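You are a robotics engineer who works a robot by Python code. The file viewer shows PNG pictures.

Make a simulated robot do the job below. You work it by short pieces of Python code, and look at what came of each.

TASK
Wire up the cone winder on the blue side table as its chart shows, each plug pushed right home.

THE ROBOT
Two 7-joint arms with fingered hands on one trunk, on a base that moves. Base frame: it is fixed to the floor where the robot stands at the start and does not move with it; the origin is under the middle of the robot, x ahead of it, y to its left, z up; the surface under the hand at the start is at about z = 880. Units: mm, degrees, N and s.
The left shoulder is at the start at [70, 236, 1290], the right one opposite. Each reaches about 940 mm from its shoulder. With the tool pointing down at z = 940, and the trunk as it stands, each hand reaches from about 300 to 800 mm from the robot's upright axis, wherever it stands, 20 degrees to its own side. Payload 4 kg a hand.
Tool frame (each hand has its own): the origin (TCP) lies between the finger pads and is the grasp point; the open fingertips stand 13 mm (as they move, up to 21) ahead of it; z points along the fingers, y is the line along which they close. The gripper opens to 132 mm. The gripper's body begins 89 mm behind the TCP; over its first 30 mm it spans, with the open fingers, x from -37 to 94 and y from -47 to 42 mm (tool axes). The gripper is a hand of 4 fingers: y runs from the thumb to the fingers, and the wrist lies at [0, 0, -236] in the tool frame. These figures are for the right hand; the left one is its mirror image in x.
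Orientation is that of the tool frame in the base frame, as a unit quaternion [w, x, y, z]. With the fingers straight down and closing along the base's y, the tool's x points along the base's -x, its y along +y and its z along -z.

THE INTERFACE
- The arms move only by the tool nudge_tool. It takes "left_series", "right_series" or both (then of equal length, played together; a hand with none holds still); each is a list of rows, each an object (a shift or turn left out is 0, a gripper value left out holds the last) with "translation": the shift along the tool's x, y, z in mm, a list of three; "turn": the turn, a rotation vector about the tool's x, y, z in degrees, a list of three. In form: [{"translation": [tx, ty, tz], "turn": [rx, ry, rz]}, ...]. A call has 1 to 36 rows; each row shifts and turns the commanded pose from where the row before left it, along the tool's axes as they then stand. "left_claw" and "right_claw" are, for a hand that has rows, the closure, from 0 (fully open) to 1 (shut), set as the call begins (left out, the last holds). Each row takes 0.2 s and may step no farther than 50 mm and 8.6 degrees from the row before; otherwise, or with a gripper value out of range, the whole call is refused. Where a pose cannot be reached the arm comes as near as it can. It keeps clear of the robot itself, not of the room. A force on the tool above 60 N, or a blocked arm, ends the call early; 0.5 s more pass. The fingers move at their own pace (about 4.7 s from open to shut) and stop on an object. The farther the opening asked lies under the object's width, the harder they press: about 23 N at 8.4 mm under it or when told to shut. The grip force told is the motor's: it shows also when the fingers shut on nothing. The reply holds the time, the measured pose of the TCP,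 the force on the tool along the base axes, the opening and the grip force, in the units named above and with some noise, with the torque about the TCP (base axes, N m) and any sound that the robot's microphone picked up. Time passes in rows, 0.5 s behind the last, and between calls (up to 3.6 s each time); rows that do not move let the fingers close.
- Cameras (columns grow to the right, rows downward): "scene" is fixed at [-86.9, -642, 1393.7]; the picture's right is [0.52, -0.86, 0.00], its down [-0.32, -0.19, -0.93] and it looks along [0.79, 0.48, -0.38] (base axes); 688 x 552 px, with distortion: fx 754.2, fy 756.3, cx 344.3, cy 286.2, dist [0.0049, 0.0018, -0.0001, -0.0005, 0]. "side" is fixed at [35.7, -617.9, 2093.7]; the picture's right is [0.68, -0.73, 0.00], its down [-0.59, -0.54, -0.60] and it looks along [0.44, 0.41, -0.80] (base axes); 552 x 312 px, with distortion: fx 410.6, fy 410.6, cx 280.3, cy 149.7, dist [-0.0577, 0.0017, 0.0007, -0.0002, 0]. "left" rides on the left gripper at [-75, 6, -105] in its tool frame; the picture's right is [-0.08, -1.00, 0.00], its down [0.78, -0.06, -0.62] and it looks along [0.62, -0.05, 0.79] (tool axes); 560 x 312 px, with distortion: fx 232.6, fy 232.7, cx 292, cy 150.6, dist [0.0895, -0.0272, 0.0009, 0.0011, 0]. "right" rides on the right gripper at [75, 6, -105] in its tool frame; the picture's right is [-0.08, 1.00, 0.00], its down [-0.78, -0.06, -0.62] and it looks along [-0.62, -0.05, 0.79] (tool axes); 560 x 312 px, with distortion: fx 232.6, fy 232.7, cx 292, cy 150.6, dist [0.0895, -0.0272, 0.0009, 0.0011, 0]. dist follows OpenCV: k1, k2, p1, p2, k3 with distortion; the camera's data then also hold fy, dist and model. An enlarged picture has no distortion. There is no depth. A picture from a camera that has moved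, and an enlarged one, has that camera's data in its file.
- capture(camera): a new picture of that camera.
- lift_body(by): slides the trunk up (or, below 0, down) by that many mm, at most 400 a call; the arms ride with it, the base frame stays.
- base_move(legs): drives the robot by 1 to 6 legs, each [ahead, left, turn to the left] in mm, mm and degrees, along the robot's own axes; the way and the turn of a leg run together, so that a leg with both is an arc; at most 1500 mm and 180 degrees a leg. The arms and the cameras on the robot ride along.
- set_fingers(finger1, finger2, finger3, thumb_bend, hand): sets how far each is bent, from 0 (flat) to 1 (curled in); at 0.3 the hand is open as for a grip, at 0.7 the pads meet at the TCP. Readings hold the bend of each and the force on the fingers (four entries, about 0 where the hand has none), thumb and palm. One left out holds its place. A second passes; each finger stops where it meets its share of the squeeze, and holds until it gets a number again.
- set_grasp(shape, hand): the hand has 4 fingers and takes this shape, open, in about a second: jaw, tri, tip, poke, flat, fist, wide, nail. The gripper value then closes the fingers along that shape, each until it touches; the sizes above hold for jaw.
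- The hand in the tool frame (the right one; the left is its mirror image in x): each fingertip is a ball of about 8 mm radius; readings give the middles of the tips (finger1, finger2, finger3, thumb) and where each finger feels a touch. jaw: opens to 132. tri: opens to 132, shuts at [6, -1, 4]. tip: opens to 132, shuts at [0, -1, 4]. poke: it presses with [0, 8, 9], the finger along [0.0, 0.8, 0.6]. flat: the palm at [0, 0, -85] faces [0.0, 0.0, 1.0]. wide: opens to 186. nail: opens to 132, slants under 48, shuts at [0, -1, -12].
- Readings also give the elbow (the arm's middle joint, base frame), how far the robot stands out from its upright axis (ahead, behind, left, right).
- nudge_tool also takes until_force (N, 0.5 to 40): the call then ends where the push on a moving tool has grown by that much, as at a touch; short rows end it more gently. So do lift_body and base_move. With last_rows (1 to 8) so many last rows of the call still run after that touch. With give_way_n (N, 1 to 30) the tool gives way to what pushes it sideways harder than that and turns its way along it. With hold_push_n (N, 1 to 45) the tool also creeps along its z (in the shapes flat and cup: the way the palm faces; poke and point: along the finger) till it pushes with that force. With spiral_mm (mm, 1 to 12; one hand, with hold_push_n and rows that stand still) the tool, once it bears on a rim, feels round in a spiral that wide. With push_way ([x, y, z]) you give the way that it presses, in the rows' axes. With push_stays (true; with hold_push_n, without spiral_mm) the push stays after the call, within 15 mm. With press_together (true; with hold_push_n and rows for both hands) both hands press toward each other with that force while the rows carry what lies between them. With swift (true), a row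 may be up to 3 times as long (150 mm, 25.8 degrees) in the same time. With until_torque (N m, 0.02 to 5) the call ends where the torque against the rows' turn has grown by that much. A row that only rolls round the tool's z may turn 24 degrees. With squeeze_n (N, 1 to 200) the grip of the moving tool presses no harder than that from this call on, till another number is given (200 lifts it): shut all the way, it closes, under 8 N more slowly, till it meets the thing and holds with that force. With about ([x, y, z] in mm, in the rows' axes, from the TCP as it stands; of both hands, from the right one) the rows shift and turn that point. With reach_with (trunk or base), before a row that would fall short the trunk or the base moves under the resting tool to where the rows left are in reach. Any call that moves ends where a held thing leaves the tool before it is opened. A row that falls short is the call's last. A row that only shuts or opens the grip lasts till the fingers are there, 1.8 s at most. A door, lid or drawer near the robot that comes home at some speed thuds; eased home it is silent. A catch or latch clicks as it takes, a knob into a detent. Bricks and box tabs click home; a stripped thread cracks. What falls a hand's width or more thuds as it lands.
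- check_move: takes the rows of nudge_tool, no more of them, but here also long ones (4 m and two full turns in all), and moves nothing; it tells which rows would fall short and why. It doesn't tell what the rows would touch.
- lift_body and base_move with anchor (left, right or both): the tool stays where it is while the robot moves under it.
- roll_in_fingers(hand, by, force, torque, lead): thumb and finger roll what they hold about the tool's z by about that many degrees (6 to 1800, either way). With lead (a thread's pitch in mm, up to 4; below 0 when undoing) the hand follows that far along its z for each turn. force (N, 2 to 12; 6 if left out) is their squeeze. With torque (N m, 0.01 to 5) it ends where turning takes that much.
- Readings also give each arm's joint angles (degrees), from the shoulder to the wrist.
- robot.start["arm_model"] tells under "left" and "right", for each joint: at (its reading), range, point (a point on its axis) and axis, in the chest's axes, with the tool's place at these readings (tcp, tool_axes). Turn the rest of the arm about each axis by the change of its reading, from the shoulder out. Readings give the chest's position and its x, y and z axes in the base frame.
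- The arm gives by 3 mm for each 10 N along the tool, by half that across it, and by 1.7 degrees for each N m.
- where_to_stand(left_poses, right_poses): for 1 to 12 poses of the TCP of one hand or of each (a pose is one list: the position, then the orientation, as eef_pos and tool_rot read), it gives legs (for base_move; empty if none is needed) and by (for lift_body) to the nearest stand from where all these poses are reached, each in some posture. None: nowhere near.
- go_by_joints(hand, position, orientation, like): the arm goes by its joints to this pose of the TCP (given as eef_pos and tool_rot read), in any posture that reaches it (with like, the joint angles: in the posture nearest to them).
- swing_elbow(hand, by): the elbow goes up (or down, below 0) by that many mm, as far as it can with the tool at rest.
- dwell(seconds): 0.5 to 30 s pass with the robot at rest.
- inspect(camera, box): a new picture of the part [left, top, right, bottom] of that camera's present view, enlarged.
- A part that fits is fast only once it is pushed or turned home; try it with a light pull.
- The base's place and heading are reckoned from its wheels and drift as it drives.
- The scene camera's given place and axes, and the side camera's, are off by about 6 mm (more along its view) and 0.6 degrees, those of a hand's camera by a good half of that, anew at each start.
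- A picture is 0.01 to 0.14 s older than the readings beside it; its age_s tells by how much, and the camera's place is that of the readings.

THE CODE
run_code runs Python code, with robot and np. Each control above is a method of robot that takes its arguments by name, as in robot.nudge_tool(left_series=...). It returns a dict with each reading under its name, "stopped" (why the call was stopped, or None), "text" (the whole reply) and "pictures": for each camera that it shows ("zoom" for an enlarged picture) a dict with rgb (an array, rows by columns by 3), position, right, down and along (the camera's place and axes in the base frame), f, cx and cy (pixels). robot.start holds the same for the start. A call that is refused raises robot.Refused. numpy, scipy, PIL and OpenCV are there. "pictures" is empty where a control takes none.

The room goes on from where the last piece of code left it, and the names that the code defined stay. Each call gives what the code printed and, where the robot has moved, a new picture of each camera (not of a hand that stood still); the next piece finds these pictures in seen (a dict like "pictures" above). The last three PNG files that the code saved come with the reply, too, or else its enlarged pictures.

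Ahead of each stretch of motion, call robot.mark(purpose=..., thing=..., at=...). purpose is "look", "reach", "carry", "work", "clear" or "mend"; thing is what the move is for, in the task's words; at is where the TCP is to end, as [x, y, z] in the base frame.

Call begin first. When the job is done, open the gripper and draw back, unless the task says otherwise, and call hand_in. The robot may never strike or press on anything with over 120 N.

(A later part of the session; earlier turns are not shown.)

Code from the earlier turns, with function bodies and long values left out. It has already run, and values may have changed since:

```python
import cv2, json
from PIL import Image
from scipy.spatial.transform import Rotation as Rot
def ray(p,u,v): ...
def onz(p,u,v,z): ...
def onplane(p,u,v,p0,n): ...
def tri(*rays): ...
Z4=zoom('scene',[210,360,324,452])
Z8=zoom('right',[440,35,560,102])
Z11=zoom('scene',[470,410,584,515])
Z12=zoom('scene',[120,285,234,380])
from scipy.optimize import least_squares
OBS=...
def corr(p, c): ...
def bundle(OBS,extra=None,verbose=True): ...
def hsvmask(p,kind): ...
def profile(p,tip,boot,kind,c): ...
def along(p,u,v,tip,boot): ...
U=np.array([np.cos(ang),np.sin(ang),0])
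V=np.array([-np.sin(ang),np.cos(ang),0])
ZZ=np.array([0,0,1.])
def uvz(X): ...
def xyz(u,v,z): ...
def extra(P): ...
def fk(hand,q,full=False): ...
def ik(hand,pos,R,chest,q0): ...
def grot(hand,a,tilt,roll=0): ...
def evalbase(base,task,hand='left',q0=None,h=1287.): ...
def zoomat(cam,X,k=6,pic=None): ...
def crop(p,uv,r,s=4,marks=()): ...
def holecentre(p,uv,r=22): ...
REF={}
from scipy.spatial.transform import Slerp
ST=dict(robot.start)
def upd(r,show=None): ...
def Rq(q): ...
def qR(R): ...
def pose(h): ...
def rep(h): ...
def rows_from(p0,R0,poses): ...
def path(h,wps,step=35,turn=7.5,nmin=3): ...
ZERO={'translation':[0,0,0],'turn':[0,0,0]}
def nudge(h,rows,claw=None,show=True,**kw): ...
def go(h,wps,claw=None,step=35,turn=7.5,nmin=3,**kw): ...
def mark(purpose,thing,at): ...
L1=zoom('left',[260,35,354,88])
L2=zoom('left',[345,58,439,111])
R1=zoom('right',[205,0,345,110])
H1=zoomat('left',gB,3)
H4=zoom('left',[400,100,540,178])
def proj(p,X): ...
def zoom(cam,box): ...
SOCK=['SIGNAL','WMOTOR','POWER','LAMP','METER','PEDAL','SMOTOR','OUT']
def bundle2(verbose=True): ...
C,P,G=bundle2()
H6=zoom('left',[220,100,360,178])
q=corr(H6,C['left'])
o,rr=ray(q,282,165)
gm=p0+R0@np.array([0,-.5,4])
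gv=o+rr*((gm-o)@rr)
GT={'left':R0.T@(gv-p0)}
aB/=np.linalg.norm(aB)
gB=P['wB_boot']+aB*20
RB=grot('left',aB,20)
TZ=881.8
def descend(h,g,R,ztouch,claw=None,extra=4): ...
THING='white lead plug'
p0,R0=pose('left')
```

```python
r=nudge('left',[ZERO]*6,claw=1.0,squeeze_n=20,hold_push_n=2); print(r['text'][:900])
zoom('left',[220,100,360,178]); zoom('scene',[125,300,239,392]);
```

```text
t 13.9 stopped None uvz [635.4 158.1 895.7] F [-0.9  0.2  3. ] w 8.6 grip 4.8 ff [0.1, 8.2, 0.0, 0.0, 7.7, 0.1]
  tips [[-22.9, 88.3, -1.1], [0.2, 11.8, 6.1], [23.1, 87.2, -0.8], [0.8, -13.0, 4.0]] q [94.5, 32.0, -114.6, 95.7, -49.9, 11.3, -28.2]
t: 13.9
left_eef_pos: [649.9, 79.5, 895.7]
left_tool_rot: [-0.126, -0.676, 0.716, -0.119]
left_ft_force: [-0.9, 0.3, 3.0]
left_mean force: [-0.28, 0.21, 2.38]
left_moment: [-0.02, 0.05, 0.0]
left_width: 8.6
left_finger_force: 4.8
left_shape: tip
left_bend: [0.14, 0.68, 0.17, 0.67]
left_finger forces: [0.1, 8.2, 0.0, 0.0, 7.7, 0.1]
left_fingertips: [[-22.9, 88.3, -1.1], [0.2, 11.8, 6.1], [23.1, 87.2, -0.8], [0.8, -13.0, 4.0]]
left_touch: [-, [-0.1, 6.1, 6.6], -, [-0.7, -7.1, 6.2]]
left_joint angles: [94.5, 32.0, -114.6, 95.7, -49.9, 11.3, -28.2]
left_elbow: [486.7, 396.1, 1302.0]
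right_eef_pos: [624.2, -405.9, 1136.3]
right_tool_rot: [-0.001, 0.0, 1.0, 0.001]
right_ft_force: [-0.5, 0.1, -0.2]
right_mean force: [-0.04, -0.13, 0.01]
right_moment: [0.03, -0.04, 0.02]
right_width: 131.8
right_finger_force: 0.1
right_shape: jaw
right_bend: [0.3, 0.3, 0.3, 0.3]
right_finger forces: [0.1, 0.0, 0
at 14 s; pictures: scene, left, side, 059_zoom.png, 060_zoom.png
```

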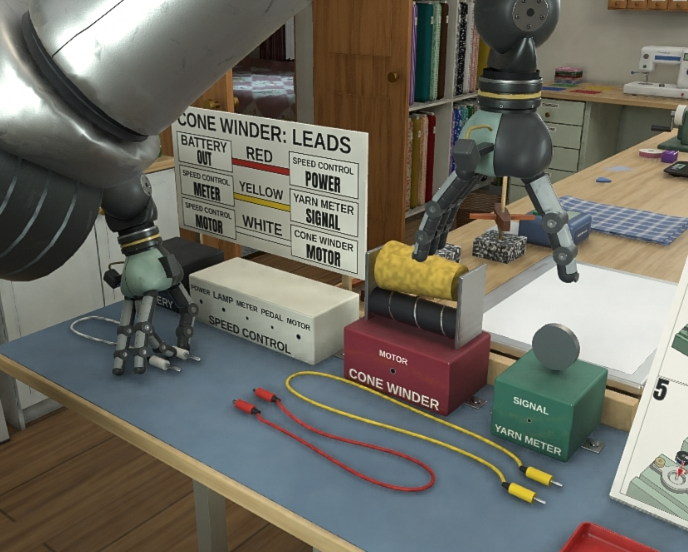

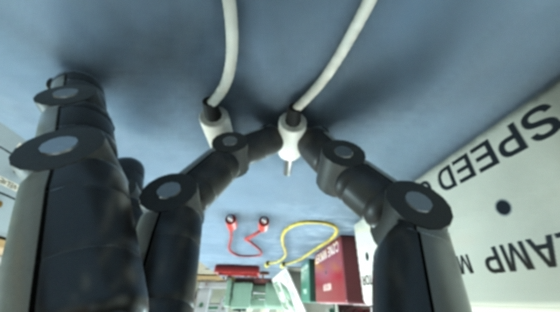

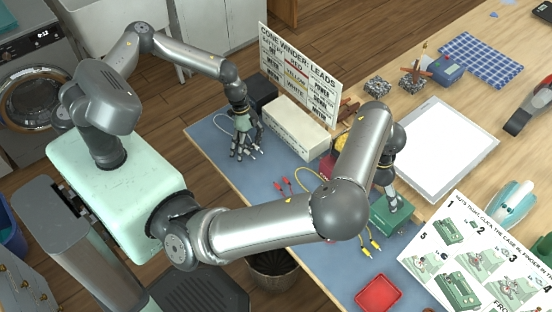

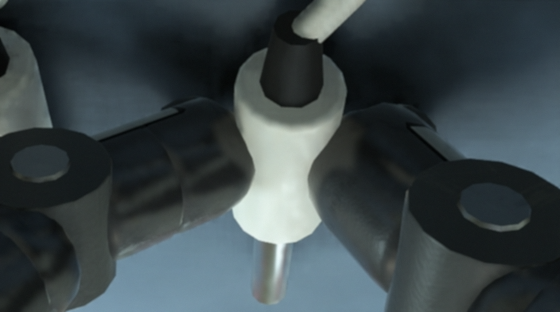

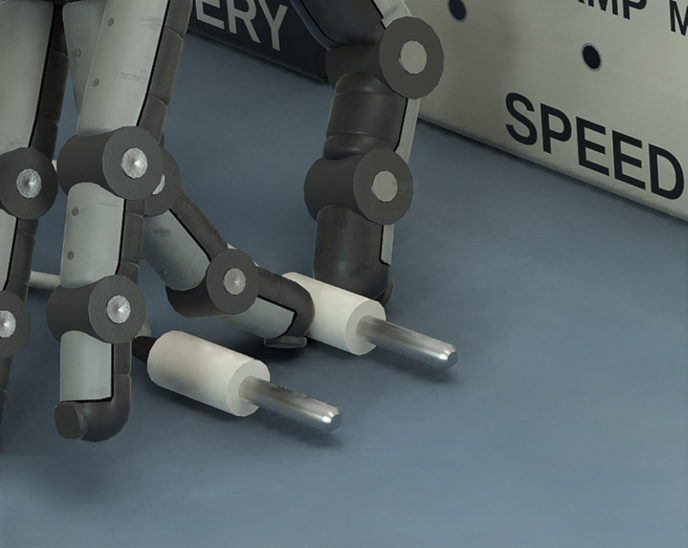

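```python
p0,R0=pose('left')
# held plug: centre of the body's front face and axis, in the tool frame
HP={'left':(R0.T@(P['wB_boot']+aB*38-p0),R0.T@aB)}; print(HP)
PIN={'w':28.5,'r':9.,'y':14.}
fs=np.array([P[n] for n in SOCK]); k=np.polyfit(fs[:,1],fs[:,0],1); print('face angle',np.degrees(np.arctan(k[0])))
def prepose(h,sock,kind,gap,tilt=20,roll=32):
    R=grot(h,U,tilt,roll); f,a=HP[h]
    R=Rot.align_vectors([U],[R@a])[0].as_matrix()@R
    return P[sock]-U*(PIN[kind]+gap)-R@f,R
pp,RR=prepose('left','SMOTOR','w',10)
mark('carry','white lead plug',pp)
r=go('left',[(p0+ZZ*22,None)],step=8)
if ST['left_width']>5:
    r=go('left',[((p0+pp)/2*[1,1,0]+ZZ*938,Slerp([0,1],Rot.from_matrix([R0,RR]))(.55).as_matrix()),(pp,RR)],step=25,turn=7)
    print(r['text'][:700])
    A1=zoom('left',[230,100,350,200]); A2=zoomat('scene',P['SMOTOR']-U*25,6); A3=zoomat('side',P['SMOTOR']-U*25,6)
```

```text
{'left': (array([15.9,  1.9, 14.1]), array([ 0.9, -0. ,  0.3]))}
face angle 7.094514754810202
t 15.1 stopped stopped in row 5 (left hand): the held thing left the tool; the commanded pose is now the measured one uvz [635.  159.1 914.1] F [-0.5 -0.6  0.3] w 0.2 grip 0.0 ff [0.0, 0.0, 0.0, 0.0, 0.1, 0.1]
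  tips [[-22.8, 100.0, -10.8], [0.4, 6.2, 4.7], [23.6, 99.0, -8.4], [-0.1, -10.1, 2.3]] q [96.4, 32.8, -113.6, 97.1, -51.6, 12.2, -27.4]
at 15 s; pictures: scene, left, side
```

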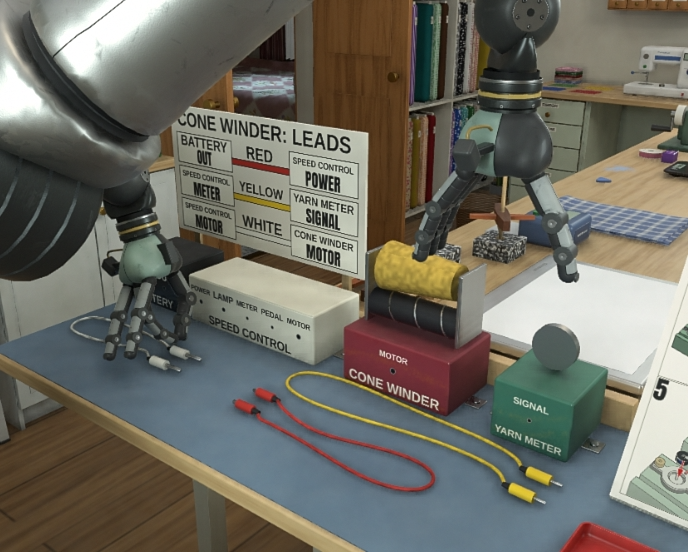

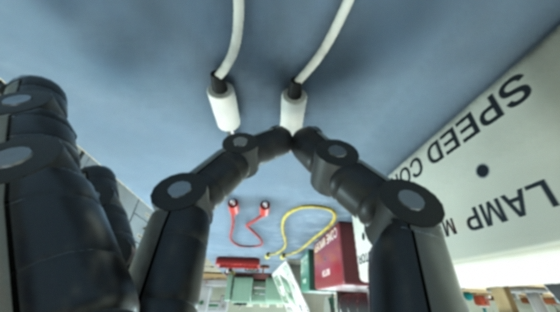

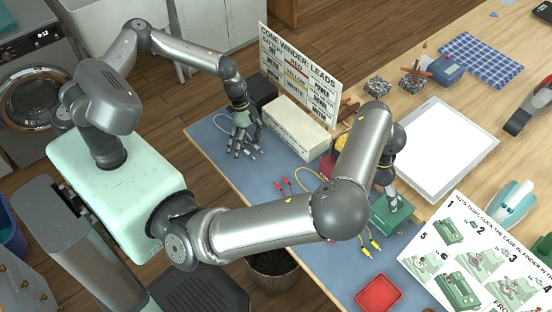

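```python
RB=grot('left',aB,0)
hov=gB+ZZ*32
mark('mend','white lead plug',hov)
r=go('left',[(hov,RB)])
r=upd(robot.set_grasp(shape='nail',hand='left'),'left')
r=nudge('left',path('left',[(hov-ZZ*8,RB)],nmin=16),claw=0.83)
zoom('left',[200,60,380,200]); zoom('scene',[115,275,229,367]); zoom('scene',[85,235,255,371]);
```

```text
t 17.2 stopped None uvz [633.4 154.4 920.1] F [ 0.8  0.2 -0.1] w 0.1 grip 2.9 ff [0.0, 0.0, 0.0, 0.0, 0.0, 0.1]
  tips [[-22.9, 91.7, -3.1], [0.1, 4.1, 5.0], [23.1, 89.3, -2.5], [-0.2, -9.3, 3.2]] q [100.9, 17.1, -116.1, 92.6, -66.5, 9.3, -17.9]
t 18.1 stopped None uvz [633.5 154.7 920.1] F [0.4 1.1 0.2] w 132.1 grip 0.1 ff [0.0, 0.0, 0.1, 0.1, 0.0, 0.0]
  tips [[-22.7, 101.7, -11.4], [-0.2, 70.8, 7.6], [23.2, 99.6, -9.0], [-0.6, -69.5, 5.5]] q [100.9, 17.2, -116.1, 92.6, -66.4, 9.3, -17.9]
t 23.8 stopped None uvz [632.9 156.3 912.6] F [ 0.4 -0.6  0.2] w 22.5 grip 0.0 ff [0.0, 0.0, 0.0, 0.0, 0.0, 0.0]
  tips [[-22.9, 101.1, -11.1], [0.6, 19.1, -10.2], [22.5, 102.6, -12.4], [-1.1, -20.6, -12.6]] q [100.3, 16.9, -116.6, 92.3, -66.0, 8.4, -18.4]
at 24 s; pictures: scene, left, side, 067_zoom.png, 068_zoom.png, 069_zoom.png
```

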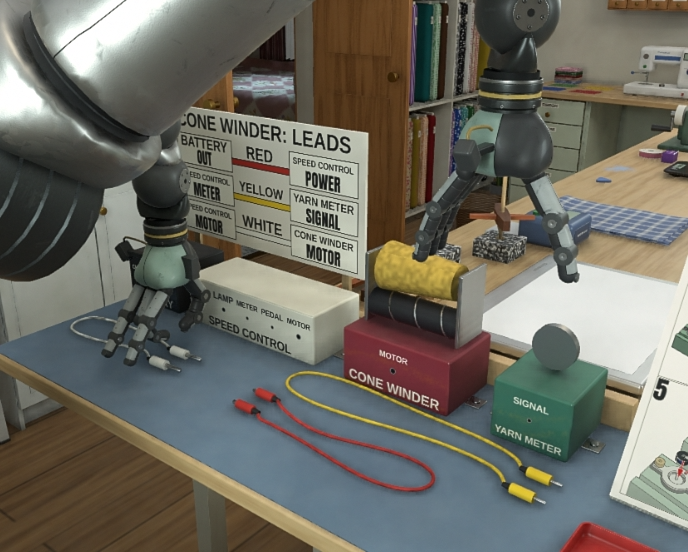

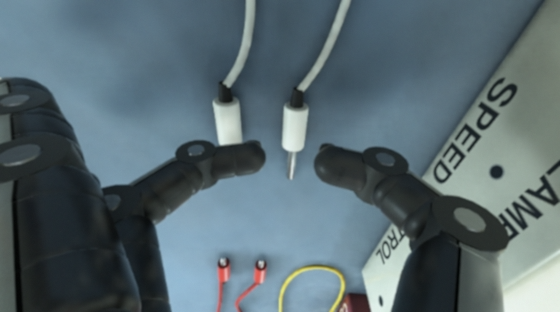

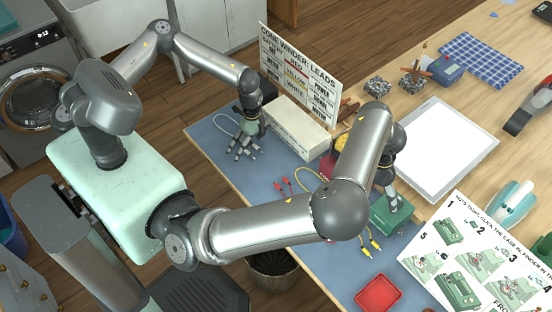

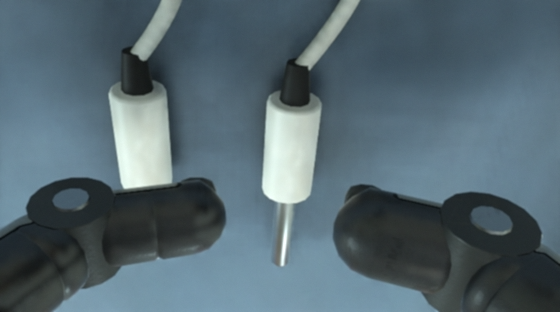

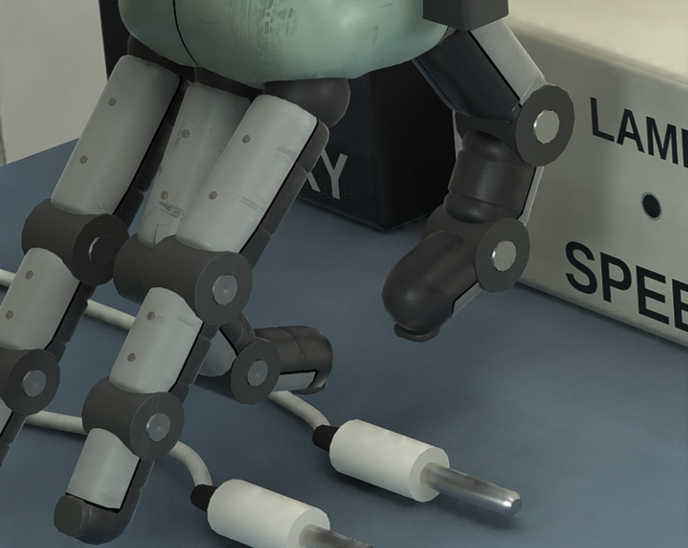

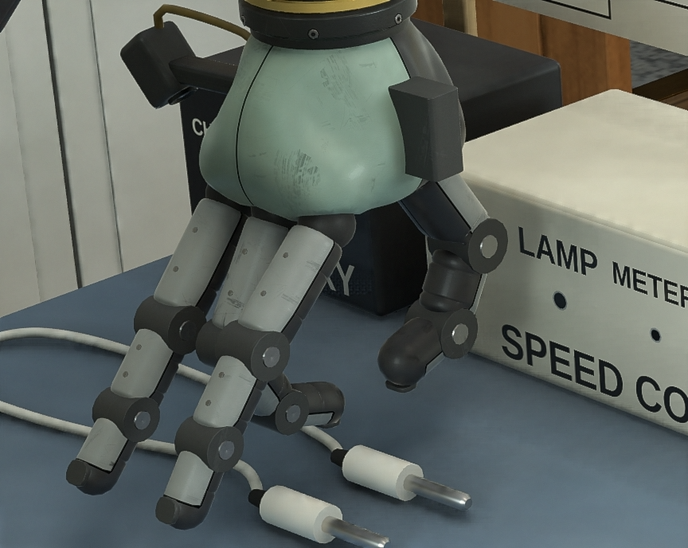

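```python
N1=zoom('left',[200,60,380,200]); N2=zoom('scene',[115,275,229,367]); N3=zoom('left',[225,125,365,203])
p0,R0=pose('left'); q1=corr(N1,C['left']); q2=corr(N2,C['scene'])
T=lambda X:R0.T@(X-p0)
for x in (8,9,10,11,12):
    print(x,'f DIP',T(onplane(q1,71,199,p0-R0[:,0]*x,R0[:,0])),T(onplane(q2,258,372,p0+R0[:,0]*x,R0[:,0])),'t DIP',T(onplane(q1,491,220,p0-R0[:,0]*x,R0[:,0])),T(onplane(q2,504,256,p0+R0[:,0]*x,R0[:,0])),'t PIP',T(onplane(q2,546,124,p0+R0[:,0]*(x+1),R0[:,0])))
for n,a,b in(('f ball',(192,219),(301,359)),('t ball',(373,231),(417,297)),('t nail',(357,188),(412,337)),('wB boot',(298,66),(318,437)),('wB tip',(280,262),(515,504)),('wA boot',(134,54),(196,497))):
    X,e=tri(ray(q1,*a),ray(q2,*b)); print(n,T(X),uvz(X),np.round(e,1))
```

```text
8 f DIP [ -8.   39.8 -19. ] [  8.   39.4 -17.2] t DIP [ -8.  -40.8 -17.8] [  8.  -42.5 -16.7] t PIP [  9.  -59.1 -47.2]
9 f DIP [ -9.   39.3 -20.2] [  9.   40.3 -17.8] t DIP [ -9.  -40.1 -19.1] [  9.  -41.5 -17.3] t PIP [ 10.  -58.1 -47.8]
10 f DIP [-10.   38.7 -21.5] [ 10.   41.1 -18.4] t DIP [-10.  -39.3 -20.3] [ 10.  -40.6 -17.9] t PIP [ 11.  -57.2 -48.4]
11 f DIP [-11.   38.2 -22.7] [ 11.  42. -19.] t DIP [-11.  -38.6 -21.6] [ 11.  -39.6 -18.6] t PIP [ 12.  -56.2 -49. ]
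12 f DIP [-12.   37.6 -23.9] [ 12.   42.8 -19.7] t DIP [-12.  -37.9 -22.8] [ 12.  -38.7 -19.2] t PIP [ 13.  -55.2 -49.5]
f ball [  1.4  19.3 -11.1] [613.6 153.6 923.6] [0.7 0.7]
t ball [  0.8 -19.4 -12.5] [652.3 156.6 925.2] [0.4 0.4]
t nail [ -1.2 -17.6  -1. ] [650.4 158.6 913.7] [0.5 0.5]
wB boot [-19.1  -1.9  24.8] [633.7 175.6 887.9] [0.9 0.9]
wB tip [47.5 -2.6 24. ] [638.6 109.1 888.4] [0.3 0.3]
wA boot [-19.2  37.8  24.9] [594.  173.2 887.6] [1. 1.]
at 24 s; pictures: 071_zoom.png, 072_zoom.png, 073_zoom.png
```

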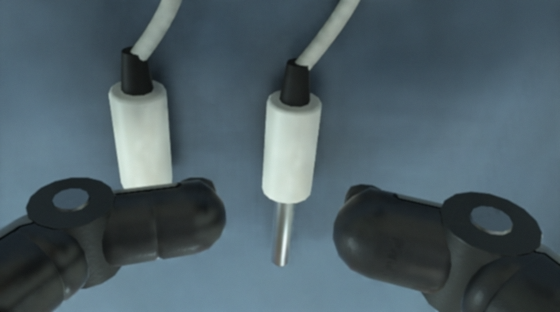

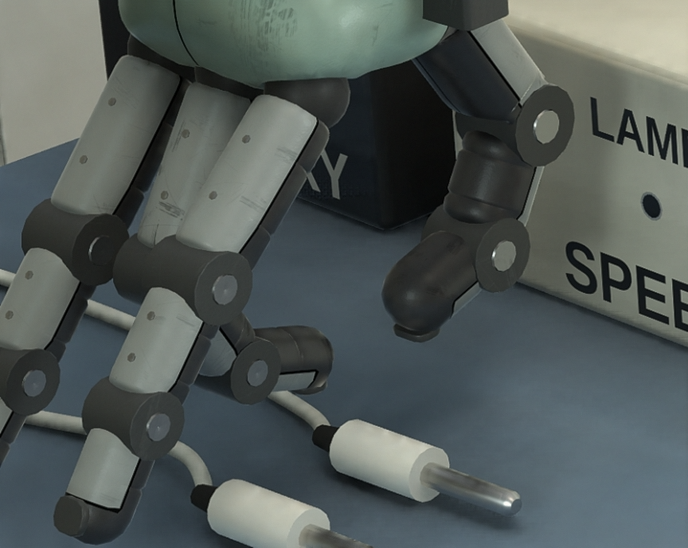

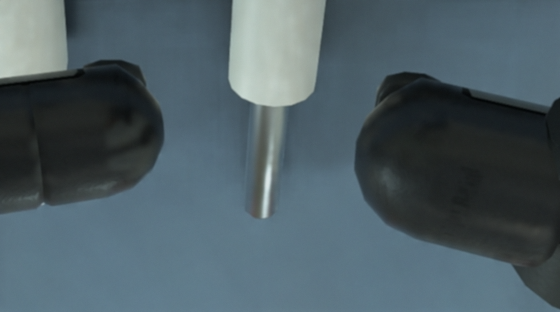

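```python
GT['left']=np.array([1.0,0.0,-11.8])
gB=xyz(633.4,175.8,888)+aB*19
RB=grot('left',aB,0,3.5)
def descend(h,g,R,ztouch,claw=None,extra=4,purpose='reach'):
    tgt=np.array([g[0],g[1],ztouch])-R@GT[h]
    mark(purpose,THING,tgt)
    rows=path(h,[(tgt+ZZ*18,R),(tgt+ZZ*4,R)],step=6)
    rows+=[{'translation':[float(a) for a in R.T@(-ZZ*.9)],'turn':[0,0,0]}]*int((4+extra)/.9)
    return nudge(h,rows,claw,until_force=3)
r=descend('left',gB+U*1.0,RB,TZ+10.5,purpose='mend')
p0,R0=pose('left'); print('pinch',uvz(p0+R0@GT['left']),'want',uvz(gB), r.get('left_touch'))
zoom('scene',[125,300,239,392])
r=nudge('left',[ZERO]*8,claw=1.0,squeeze_n=5,hold_push_n=3); print(r['text'][:700])
zoom('left',[225,115,365,215]); zoom('scene',[125,300,239,392]);
```

```text
t 26.9 stopped stopped in row 12 (left hand): the force on the tool changed by as much as was asked; the commanded pose now lies on the row's line, as far along as the tool got uvz [633.  158.4 883.1] F [ 0.1  0.4 -0.2] w 22.5 grip 0.2 ff [0.0, 0.7, 0.0, 0.1, 0.1, 0.0]
  tips [[-22.9, 101.1, -11.1], [0.6, 19.1, -10.2], [22.5, 102.6, -12.4], [-1.1, -20.6, -12.6]] q [96.7, 14.8, -118.1, 85.9, -65.4, 11.5, -22.3]
pinch [633.8 157.5 894.9] want [634.6 156.8 888. ] [None, [0.1, 37.0, -7.5], None, None]
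t 29.4 stopped None uvz [634.3 158.4 882.7] F [-0.   1.1  3.1] w 8.0 grip 4.7 ff [0.0, 6.6, 0.3, 0.1, 4.2, 0.0]
  tips [[-23.8, 87.4, -0.1], [0.9, 11.0, -11.4], [23.2, 83.8, 2.1], [-0.6, -15.6, -12.9]] q [96.8, 14.8, -118.1, 85.6, -65.5, 11.8, -22.5]
t: 29.4
left_eef_pos: [648.9, 79.9, 882.7]
left_tool_rot: [-0.022, -0.686, 0.727, 0.024]
left_ft_force: [0.1, 1.1, 3.1]
left_mean force: [0.21, -0.01, 2.59]
left_moment: [0.0, 0.14, -0.01]
left_width: 8.0
left_finger_force: 4.7
left_shape: nail
left_bend: [0.17, 0.73, 0.22, 0.89]
left_finger forces: [0.0, 6.6, 0.3, 0.1, 4.2, 0.0]
left_fingertips: [[-23.8, 87.4, -0.1], [0.9, 11.0, -11.4], [23.2, 83.8, 2.1], [-0.6, -15.6, -12.9]]
left_touch: [-, [0.2, 4.9, -4.4], [23.3, 81.4, 8.5], [0.7, -8.2, -4.2]]
left_joint angles: [96.8, 14.8, -118.1, 85.6, -65.5, 11.8, -22.5]
left_elbow: [523.0, 299.1, 1313.6]
right_eef_pos: [624.3, -406.3, 1136.1]
right_tool_rot: [-0.001, 0.0, 1.0, 0.001]
right_ft_force
at 29 s; pictures: scene, left, side, 075_zoom.png, 077_zoom.png, 078_zoom.png
```

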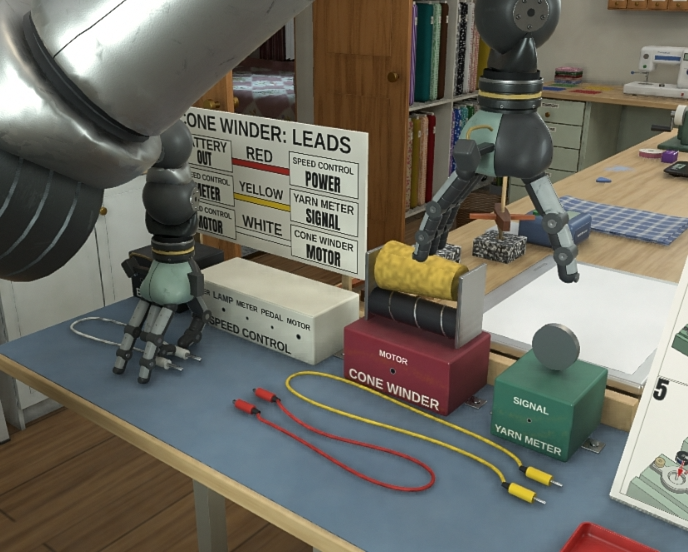

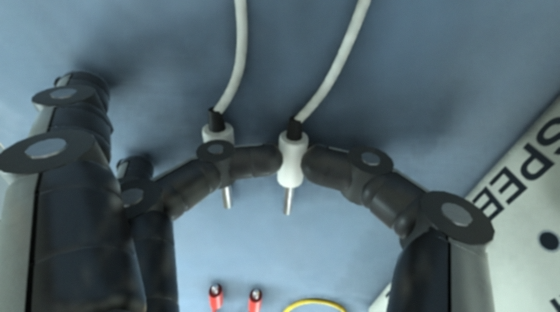

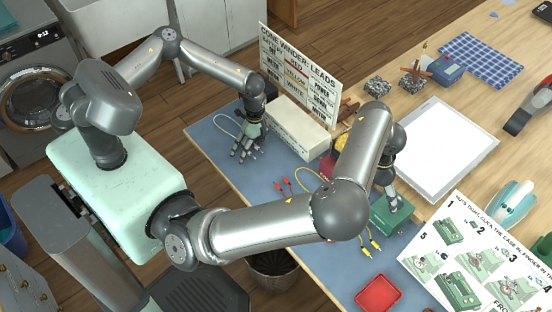

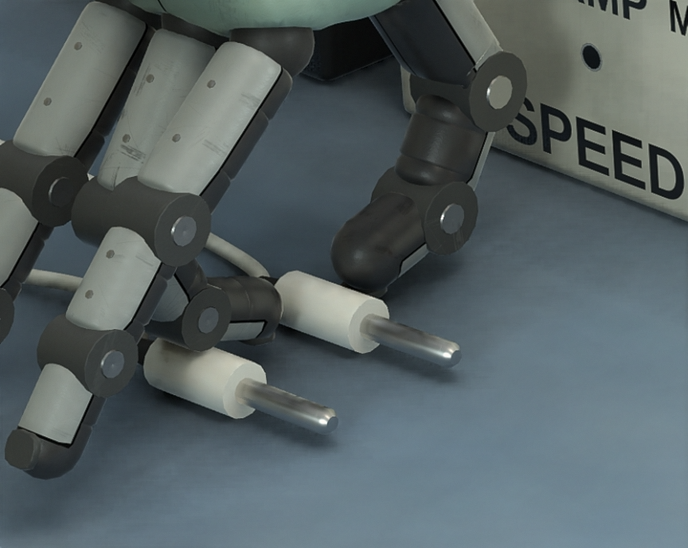

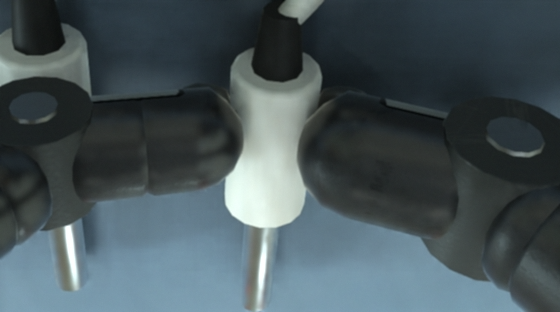

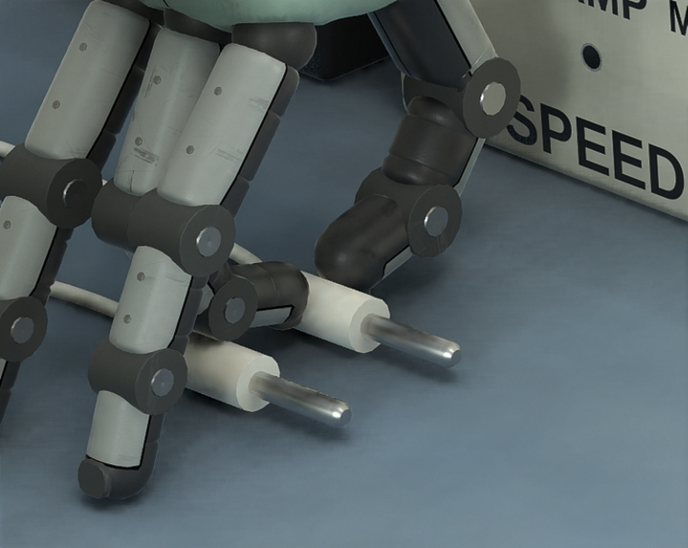

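```python
p0,R0=pose('left')
HP={'left':(R0.T@(xyz(634.4,175.8,888)+aB*38-p0),R0.T@aB)}; print(HP)
pp,RR=prepose('left','SMOTOR','w',10,0,30)
mark('carry','white lead plug',pp)
r=go('left',[(p0+ZZ*32,None)],step=8); print(r.get('left_touch'))
A1=zoom('left',[215,110,375,230]); A2=zoom('scene',[125,280,239,372]);
```

```text
{'left': (array([20.6, -0.9, -5.4]), array([ 1., -0., -0.]))}
t 30.9 stopped None uvz [635.8 159.2 913.8] F [-0.8  0.4  0.4] w 7.8 grip 5.1 ff [0.1, 3.9, 0.0, 0.0, 3.9, 0.1]
  tips [[-23.8, 87.4, -0.1], [0.9, 11.0, -11.4], [23.3, 82.2, 1.9], [0.1, -13.9, -13.3]] q [99.7, 15.9, -116.4, 87.8, -67.9, 13.4, -21.8]
[None, [-0.2, 4.8, -3.6], None, [-1.2, -8.4, -4.1]]
at 31 s; pictures: scene, left, side, 081_zoom.png, 082_zoom.png
```

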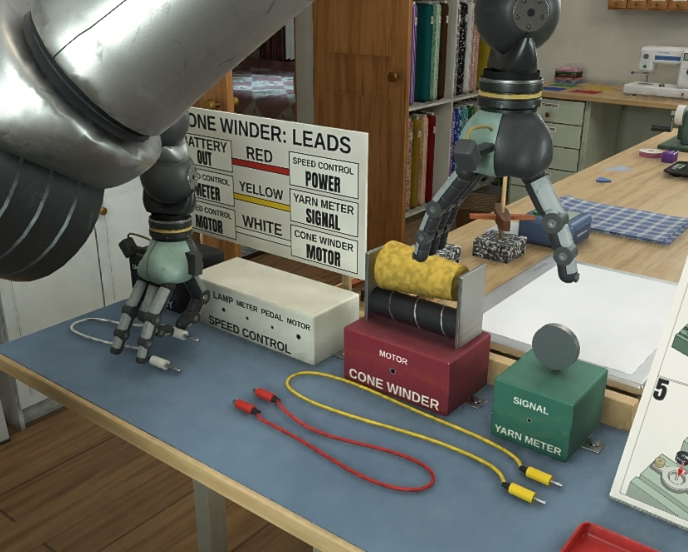

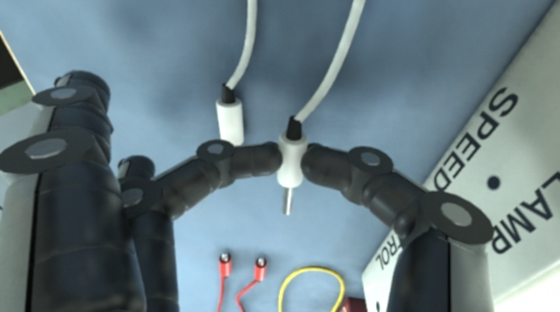

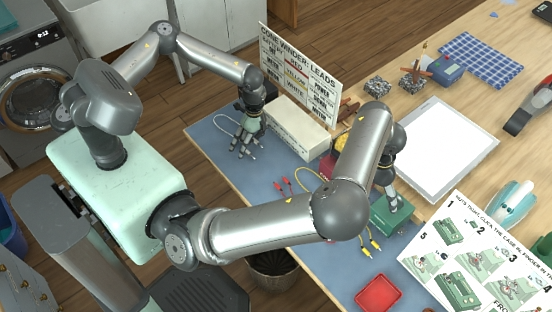

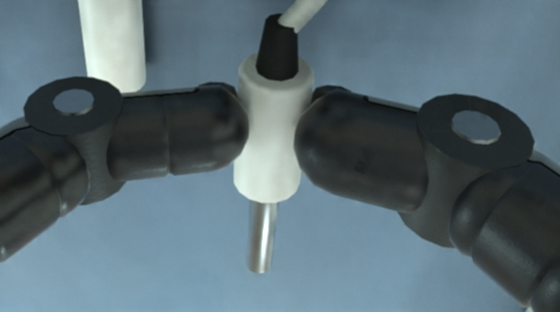

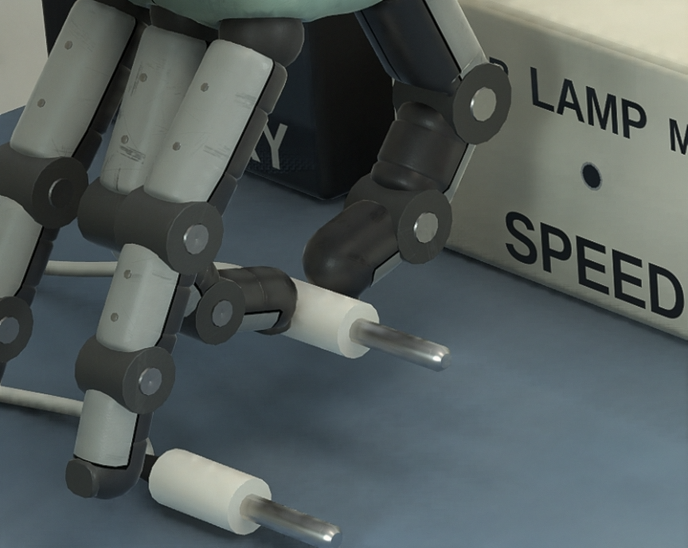

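```python
r=nudge('left',[ZERO]*2,claw=1.0,squeeze_n=16); print(r.get('left_touch'),r['left_bend'])
if ST['left_width']>4:
    r=upd(robot.set_fingers(finger1=0,finger3=0,hand='left'),'left'); print(r.get('left_touch'),r['left_bend'],r['left_shape'])
A1=zoom('left',[215,110,375,230]); A2=zoom('scene',[125,280,239,372]);
```

```text
t 31.8 stopped None uvz [636.  159.1 913.6] F [-0.5  0.9  0.6] w 6.4 grip 15.8 ff [0.0, 12.7, 0.0, 0.0, 12.8, 0.0]
  tips [[-23.1, 80.0, 2.6], [0.9, 11.0, -11.4], [23.6, 78.2, 3.0], [-0.3, -14.9, -11.2]] q [99.7, 15.9, -116.4, 87.7, -67.9, 13.3, -21.8]
[None, [0.1, 6.3, -3.4], None, [-0.1, -8.1, -3.7]] [0.24, 0.73, 0.25, 0.89]
t 32.7 stopped None uvz [636.  159.1 913.6] F [-0.3 -0.6  0.2] w 102.6 grip 12.9 ff [0.0, 12.8, 0.0, 0.0, 12.8, 0.0]
  tips [[-23.6, 100.4, -10.3], [0.9, 11.0, -11.4], [22.9, 99.5, -9.8], [-0.3, -14.9, -11.2]] q [99.7, 15.8, -116.4, 87.7, -67.9, 13.3, -21.8]
[None, [0.0, 6.7, -3.4], None, [-0.6, -8.7, -4.3]] [0.02, 0.73, 0.05, 0.89] fingers
at 33 s; pictures: scene, left, side, 086_zoom.png, 087_zoom.png
```

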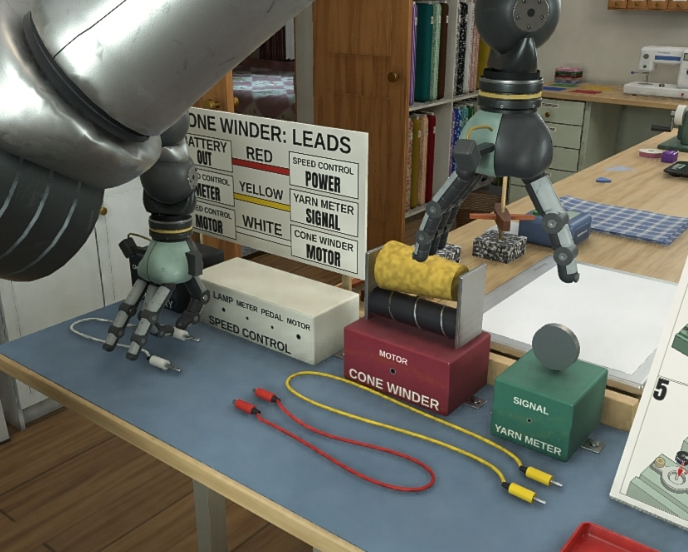

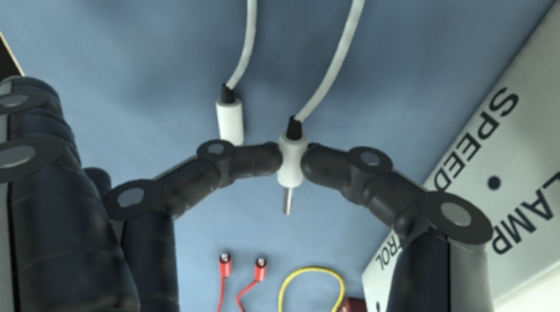

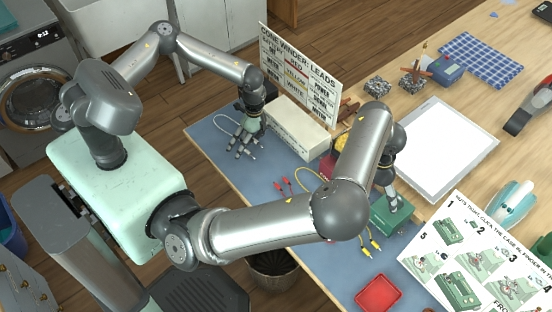

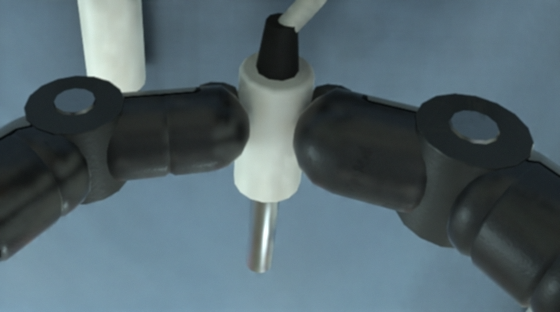

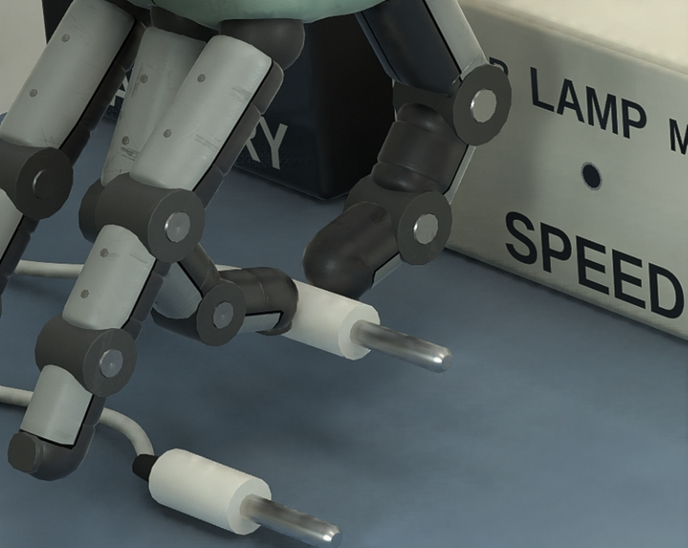

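```python
p0,R0=pose('left'); q1=corr(A1,C['left']); q2=corr(A2,C['scene'])
tp,e1=tri(ray(q1,259,266),ray(q2,446,360)); fr,e2=tri(ray(q1,265,181),ray(q2,359,333)); print(e1,e2,R0.T@(tp-p0),R0.T@(fr-p0))
pp,RR=prepose('left','SMOTOR','w',10,0,30)
mark('carry','white lead plug',pp)
r=go('left',[((p0+pp)/2*[1,1,0]+ZZ*930,Slerp([0,1],Rot.from_matrix([R0,RR]))(.55).as_matrix()),(pp,RR)],step=25,turn=7)
print(r.get('left_touch'))
A1=zoom('left',[205,110,375,240]); A2=zoomat('scene',P['SMOTOR']-U*35,6); A3=zoomat('side',P['SMOTOR']-U*25,6)
```

```text
[0.23800502946071128, 0.2380050294605883] [0.3358140193611866, 0.3358140193609018] [47.9 -0.7 -4.5] [19.3 -0.2 -4. ]
t 36.1 stopped None uvz [672.4  -0.5 917.7] F [-1.   0.4  0.2] w 100.1 grip 13.1 ff [0.0, 12.8, 0.0, 0.0, 12.9, 0.1]
  tips [[-23.5, 97.8, -8.4], [0.9, 11.0, -11.4], [23.0, 103.3, -11.8], [-0.3, -14.9, -11.2]] q [79.2, 16.3, -90.1, 78.3, -60.3, 8.3, 54.3]
[None, [0.1, 5.2, -3.5], None, [-0.1, -8.7, -3.9]]
at 36 s; pictures: scene, left, side, 090_zoom.png, 091_zoom.png, 092_zoom.png
```

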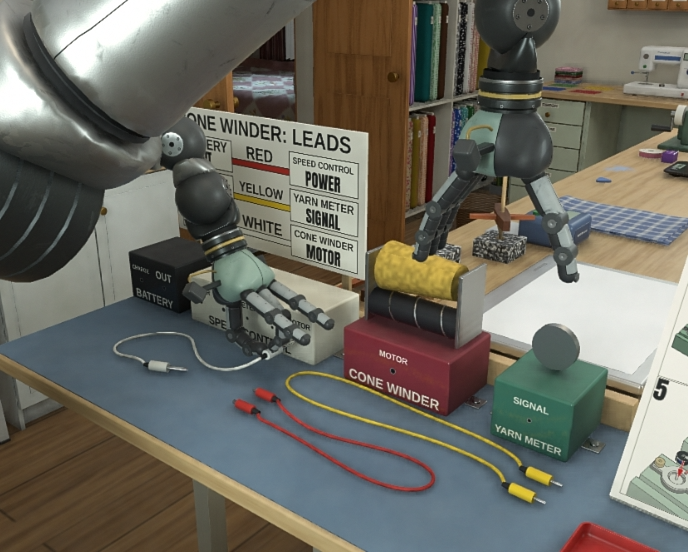

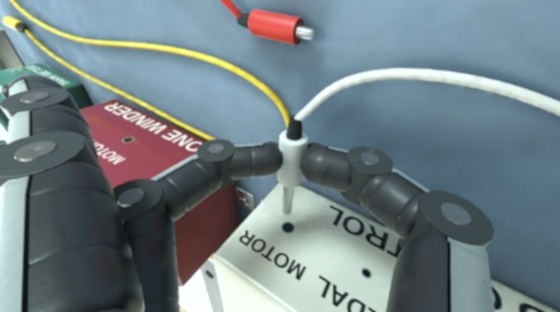

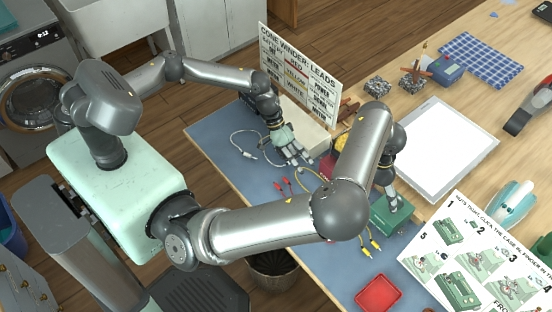

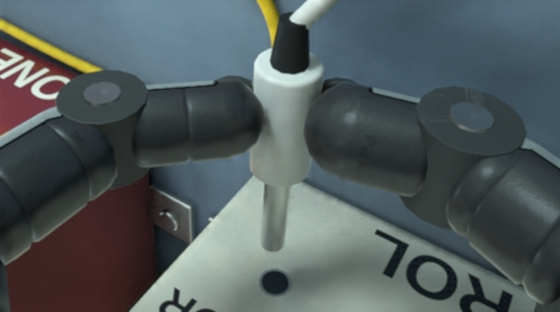

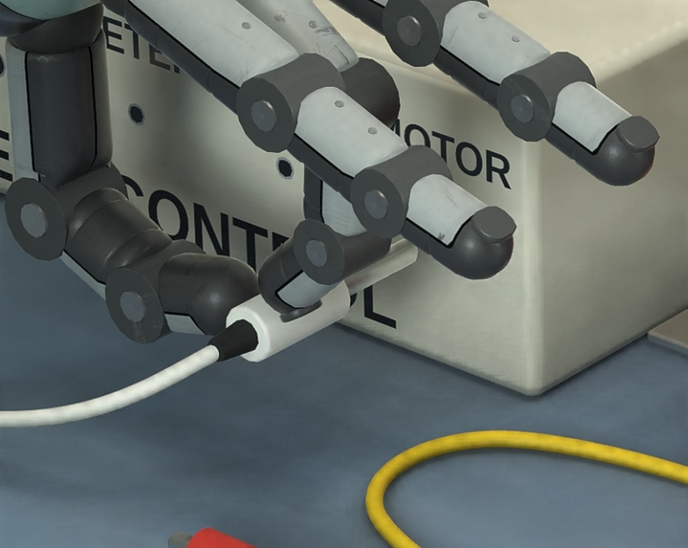

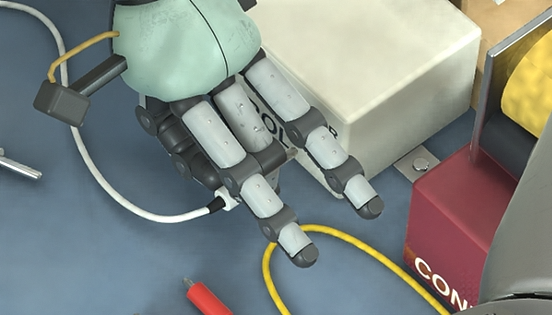

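```python
PR={'w':3.1,'r':2.75,'y':1.75}
def basis(a):
    b=np.cross(a,[0,0,1.]); b/=np.linalg.norm(b); return b,np.cross(a,b)
def edgepts(q,F,a,kind,parts):
    # silhouette points (3D) and outward directions; F = centre of the body's front face
    o=q['position']; out=[]
    d=o-F; dp=d-a*(d@a); D=np.linalg.norm(dp); e=dp/D; w=np.cross(a,e)
    def side(s,r,tag):
        for sg in(1,-1):
            n=e*(r/D)+sg*w*np.sqrt(1-(r/D)**2); out.append((F+a*s+n*r,a,n,tag))
    def arc(s,r,sg,tag):
        for t in np.radians([-50,-25,0,25,50]):
            n=sg*e*np.cos(t)+w*np.sin(t); out.append((F+a*s+n*r,np.cross(a,n),n,tag))
    behind=1 if d@a<0 else -1
    for s in np.arange(-26.5,-1,1.5): side(s,5.95,'body')
    for s in np.arange(1.5,PIN[kind]-2.5,1.5):
        if behind<0 or s>(6-PR[kind]*.3)*abs(d@a)/D: side(s,PR[kind],'pin')
    arc(-.15,5.9,behind,'front'); arc(-27.8,5.7,-behind,'rear')
    if behind>0: arc(-28,3.85,1,'boot')
    for s in(-36,-34,-32,-30): side(s,3.9+(s+28)*.11,'boot')
    return [x for x in out if x[3] in parts]
def occl(q,X,h):
    p0,R0=pose(h); sx=1 if h=='left' else -1; t=np.array(ST[h+'_fingertips']); o=q['position']; d=X-o; L=np.linalg.norm(d); d/=L
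    segs=[([.5,11.5,-11],[.5,33,-18],8.6),([.5,33,-18],[.5,52,-48],11),([.5,-13,-12],[.5,-34,-19],10),([.5,-34,-19],[.5,-53,-48],12.5)]
    for i in(0,2): segs+=[(t[i],[t[i][0],72,-56],11),([t[i][0],72,-56],[t[i][0],33,-90],13)]
    for A,B,r in segs:
        pts=p0+np.linspace(A,B,10)@R0.T; s=(pts-o)@d
        if np.any((np.linalg.norm(np.cross(pts-o,d),axis=1)<r)&(s<L+3)): return True
    return False
def fitplug(pics,F,a,kind,h=None,parts=('body','pin','front','rear','boot'),sig=(2.,4.),zfix=None,save='fit.png',ranges=(2.5,1.5,1.,.7)):
    qs=[corr(p,C[p['cam']]) for p in pics]; F0=np.array(F,float); a0=np.array(a,float)/np.linalg.norm(a); b0,c0=basis(a0)
    ims=[cv2.GaussianBlur(p['rgb'].astype(np.float32),(0,0),.8) for p in pics]
    def un(x):
        aa=a0+b0*np.radians(x[3])+c0*np.radians(x[4]); aa/=np.linalg.norm(aa); return F0+x[:3]+(aa-a0)*18,aa
    x=np.zeros(5)
    for rg in ranges:
        F,a=un(x); M=[]
        for q,im in zip(qs,ims):
            m=[]
            for i,(X,tg,n,tag) in enumerate(edgepts(q,F,a,kind,parts)):
                if h and occl(q,X,h): continue
                uv=proj(q,X); t2=proj(q,X+tg*.2)-uv; n2=np.array([-t2[1],t2[0]])/np.linalg.norm(t2); sc=q['f']/((X-q['position'])@q['along'])
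                if not(4<uv[0]<im.shape[1]-4 and 4<uv[1]<im.shape[0]-4): continue
                ts=np.arange(-rg*sc-1,rg*sc+1.01,.25); pts=(uv+ts[:,None]*n2).astype(np.float32)
                val=cv2.remap(im,pts[None,:,0].copy(),pts[None,:,1].copy(),cv2.INTER_CUBIC)[0]
                g=np.linalg.norm(val[4:]-val[:-4],axis=1); j=g.argmax()
                if g[j]>5 and 0<j<len(g)-1: m.append((i,uv+ts[j+2]*n2,n2,sc,min(1,g[j]/20)))
            M.append(m)
        def res(x):
            F,a=un(x); r=list(x[:3]/sig[0])+list(x[3:]/sig[1])
            if zfix is not None: r+=[(F[2]-zfix)/.05,a[2]/.001]
            for q,m in zip(qs,M):
                E=edgepts(q,F,a,kind,parts)
                if len(E)!=len(edgepts_cache[id(q)]): E=edgepts_cache[id(q)]
                r+=[(proj(q,E[i][0])-uv)@n2/sc/.25*w for i,uv,n2,sc,w in m]
            return np.array(r)
        edgepts_cache={id(q):edgepts(q,F,a,kind,parts) for q in qs}
        s=least_squares(res,x,loss='cauchy',f_scale=1.2); x=s.x
    F,a=un(x); tiles=[]
    for p,q,m in zip(pics,qs,M):
        c=proj(q,F-a*6); sc=q['f']/((F-q['position'])@q['along']); r=42*sc; k=500/(2*r)
        A=np.array([[k,0,-(c[0]-r)*k],[0,k,-(c[1]-r)*k]]); im=cv2.warpAffine(p['rgb'],A,(500,500),flags=cv2.INTER_CUBIC)
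        f=lambda uv:tuple(int(round(t)) for t in A@np.r_[uv,1])
        E=edgepts(q,F,a,kind,parts)
        for X,*_ in E: cv2.circle(im,f(proj(q,X)),1,(0,255,0),-1)
        for i,uv,*_ in m: cv2.circle(im,f(uv),1,(255,0,255),-1)
        cv2.drawMarker(im,f(proj(q,F+a*PIN[kind])),(0,255,255),cv2.MARKER_CROSS,9,1)
        for n in SOCK: cv2.drawMarker(im,f(proj(q,P[n])),(255,128,0),cv2.MARKER_TILTED_CROSS,9,1)
        tiles.append(im)
    if save: Image.fromarray(np.hstack(tiles)).save(save)
    print('fit n',[len(m) for m in M],'med',round(float(np.median(np.abs(s.fun[5:])))*.25,2),'front',uvz(F),'tip',uvz(F+a*PIN[kind]),'yaw %.1f pitch %.1f'%(np.degrees(np.arctan2(a@V,a@U)),np.degrees(np.arcsin(a[2]))))
    return F,a
def held(h): p0,R0=pose(h); return p0+R0@HP[h][0],R0@HP[h][1]
def sethp(h,F,a): p0,R0=pose(h); HP[h]=(R0.T@(F-p0),R0.T@a); print('in hand',HP[h][0],np.round(HP[h][1],3).tolist())
def seesock(p,n,r=None):
    q=corr(p,C[p['cam']]); sc=q['f']/((P[n]-q['position'])@q['along']); c=holecentre(p,proj(q,P[n]),int(6*sc) if r is None else r)
    ps,cs=REF['scene',n]; X,e=tri(ray(q,*c),ray(corr(ps,C['scene']),*cs)); Y=onplane(q,*c,P[n],U)
    print(n,'model',uvz(P[n]),'on plane',uvz(Y),'tri',uvz(X),np.round(e,2)); return Y,X
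F,a=fitplug([A1,A2],*held('left'),'w','left'); sethp('left',F,a)
seesock(A1,'SMOTOR');
```

```text
fit n [47, 43] med 0.12 front [692.7   2.8 918.9] tip [721.2   3.2 919.4] yaw 0.9 pitch 1.1
in hand [20.4 -2.2 -2.6] [1.0, -0.002, -0.025]
SMOTOR model [733.1   3.6 921.1] on plane [733.1   3.6 921.1] tri [733.2   3.6 921.2] [0.1 0.1]
at 36 s; pictures: fit.png
```

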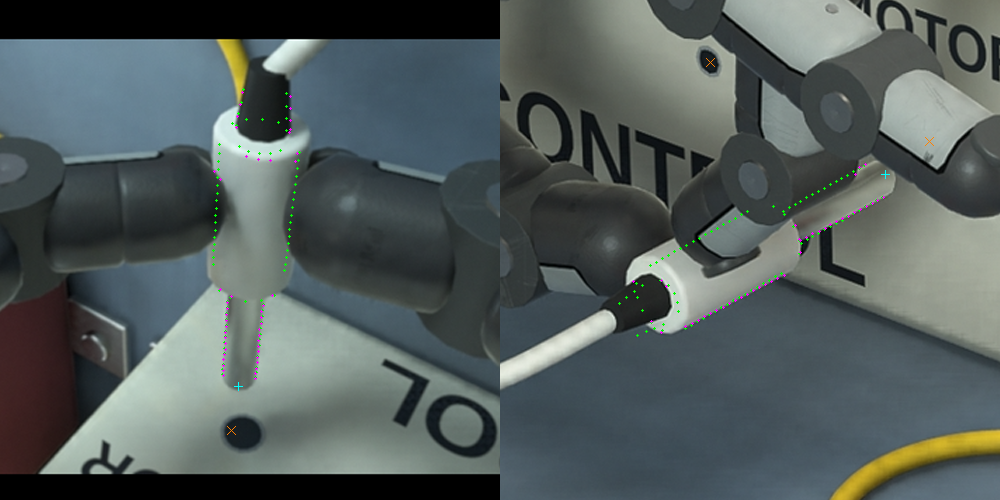

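```python
def widths(p,tip,boot,ss,rg):
    q=corr(p,C[p['cam']]); a=(tip-boot)/np.linalg.norm(tip-boot); im=cv2.GaussianBlur(p['rgb'].astype(np.float32),(0,0),.7); out=[]
    for s in ss:
        X=boot+a*s; w=np.cross(a,X-q['position']); w/=np.linalg.norm(w); e=[]
        for sg in(1,-1):
            ts=np.arange(rg[0],rg[1],.05); uv=proj(q,X+sg*w*ts[:,None]).astype(np.float32)
            val=cv2.remap(im,uv[None,:,0].copy(),uv[None,:,1].copy(),cv2.INTER_CUBIC)[0]; g=np.linalg.norm(val[4:]-val[:-4],axis=1); e.append(ts[g.argmax()+2])
        out.append(round(float(sum(e)),1))
    return out
for p,n in((L1,'wA'),(L1,'wB'),(H1,'wB'),(Z12,'wA'),(Z12,'wB'),(L2,'rA'),(Z4,'rA'),(Z8,'rA'),(R1,'yA'),(Z11,'yA')):
    print(n,p['cam'],widths(p,P[n+'_tip'],P[n+'_boot'],(17,24,31),(4.6,9)),widths(p,P[n+'_tip'],P[n+'_boot'],(52,56) if n[0]=='w' else (43,45),(1.3 if n[0]=='y' else 2.2,4.5)),widths(p,P[n+'_tip'],P[n+'_boot'],(2,5),(2,5)))
```

```text
wA left [14.0, 14.0, 14.1] [5.2, 5.8] [5.1, 6.7]
wB left [14.0, 14.0, 13.9] [5.7, 5.1] [5.6, 6.7]
wB left [14.1, 14.2, 14.2] [4.6, 4.8] [5.8, 7.4]
wA scene [14.0, 14.1, 14.2] [6.3, 5.9] [6.0, 6.7]
wB scene [14.0, 14.0, 13.8] [5.9, 6.0] [5.9, 6.5]
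rA left [12.2, 12.3, 12.2] [4.7, 4.7] [5.9, 6.5]
rA scene [11.8, 11.8, 11.8] [5.2, 5.5] [4.6, 6.5]
rA right [12.1, 12.3, 12.1] [5.3, 5.2] [6.0, 6.8]
yA right [12.1, 11.8, 12.1] [6.1, 3.8] [5.9, 6.7]
yA scene [11.9, 11.9, 11.9] [3.6, 2.9] [6.0, 6.7]
at 36 s; pictures: none, as the robot has not moved
```

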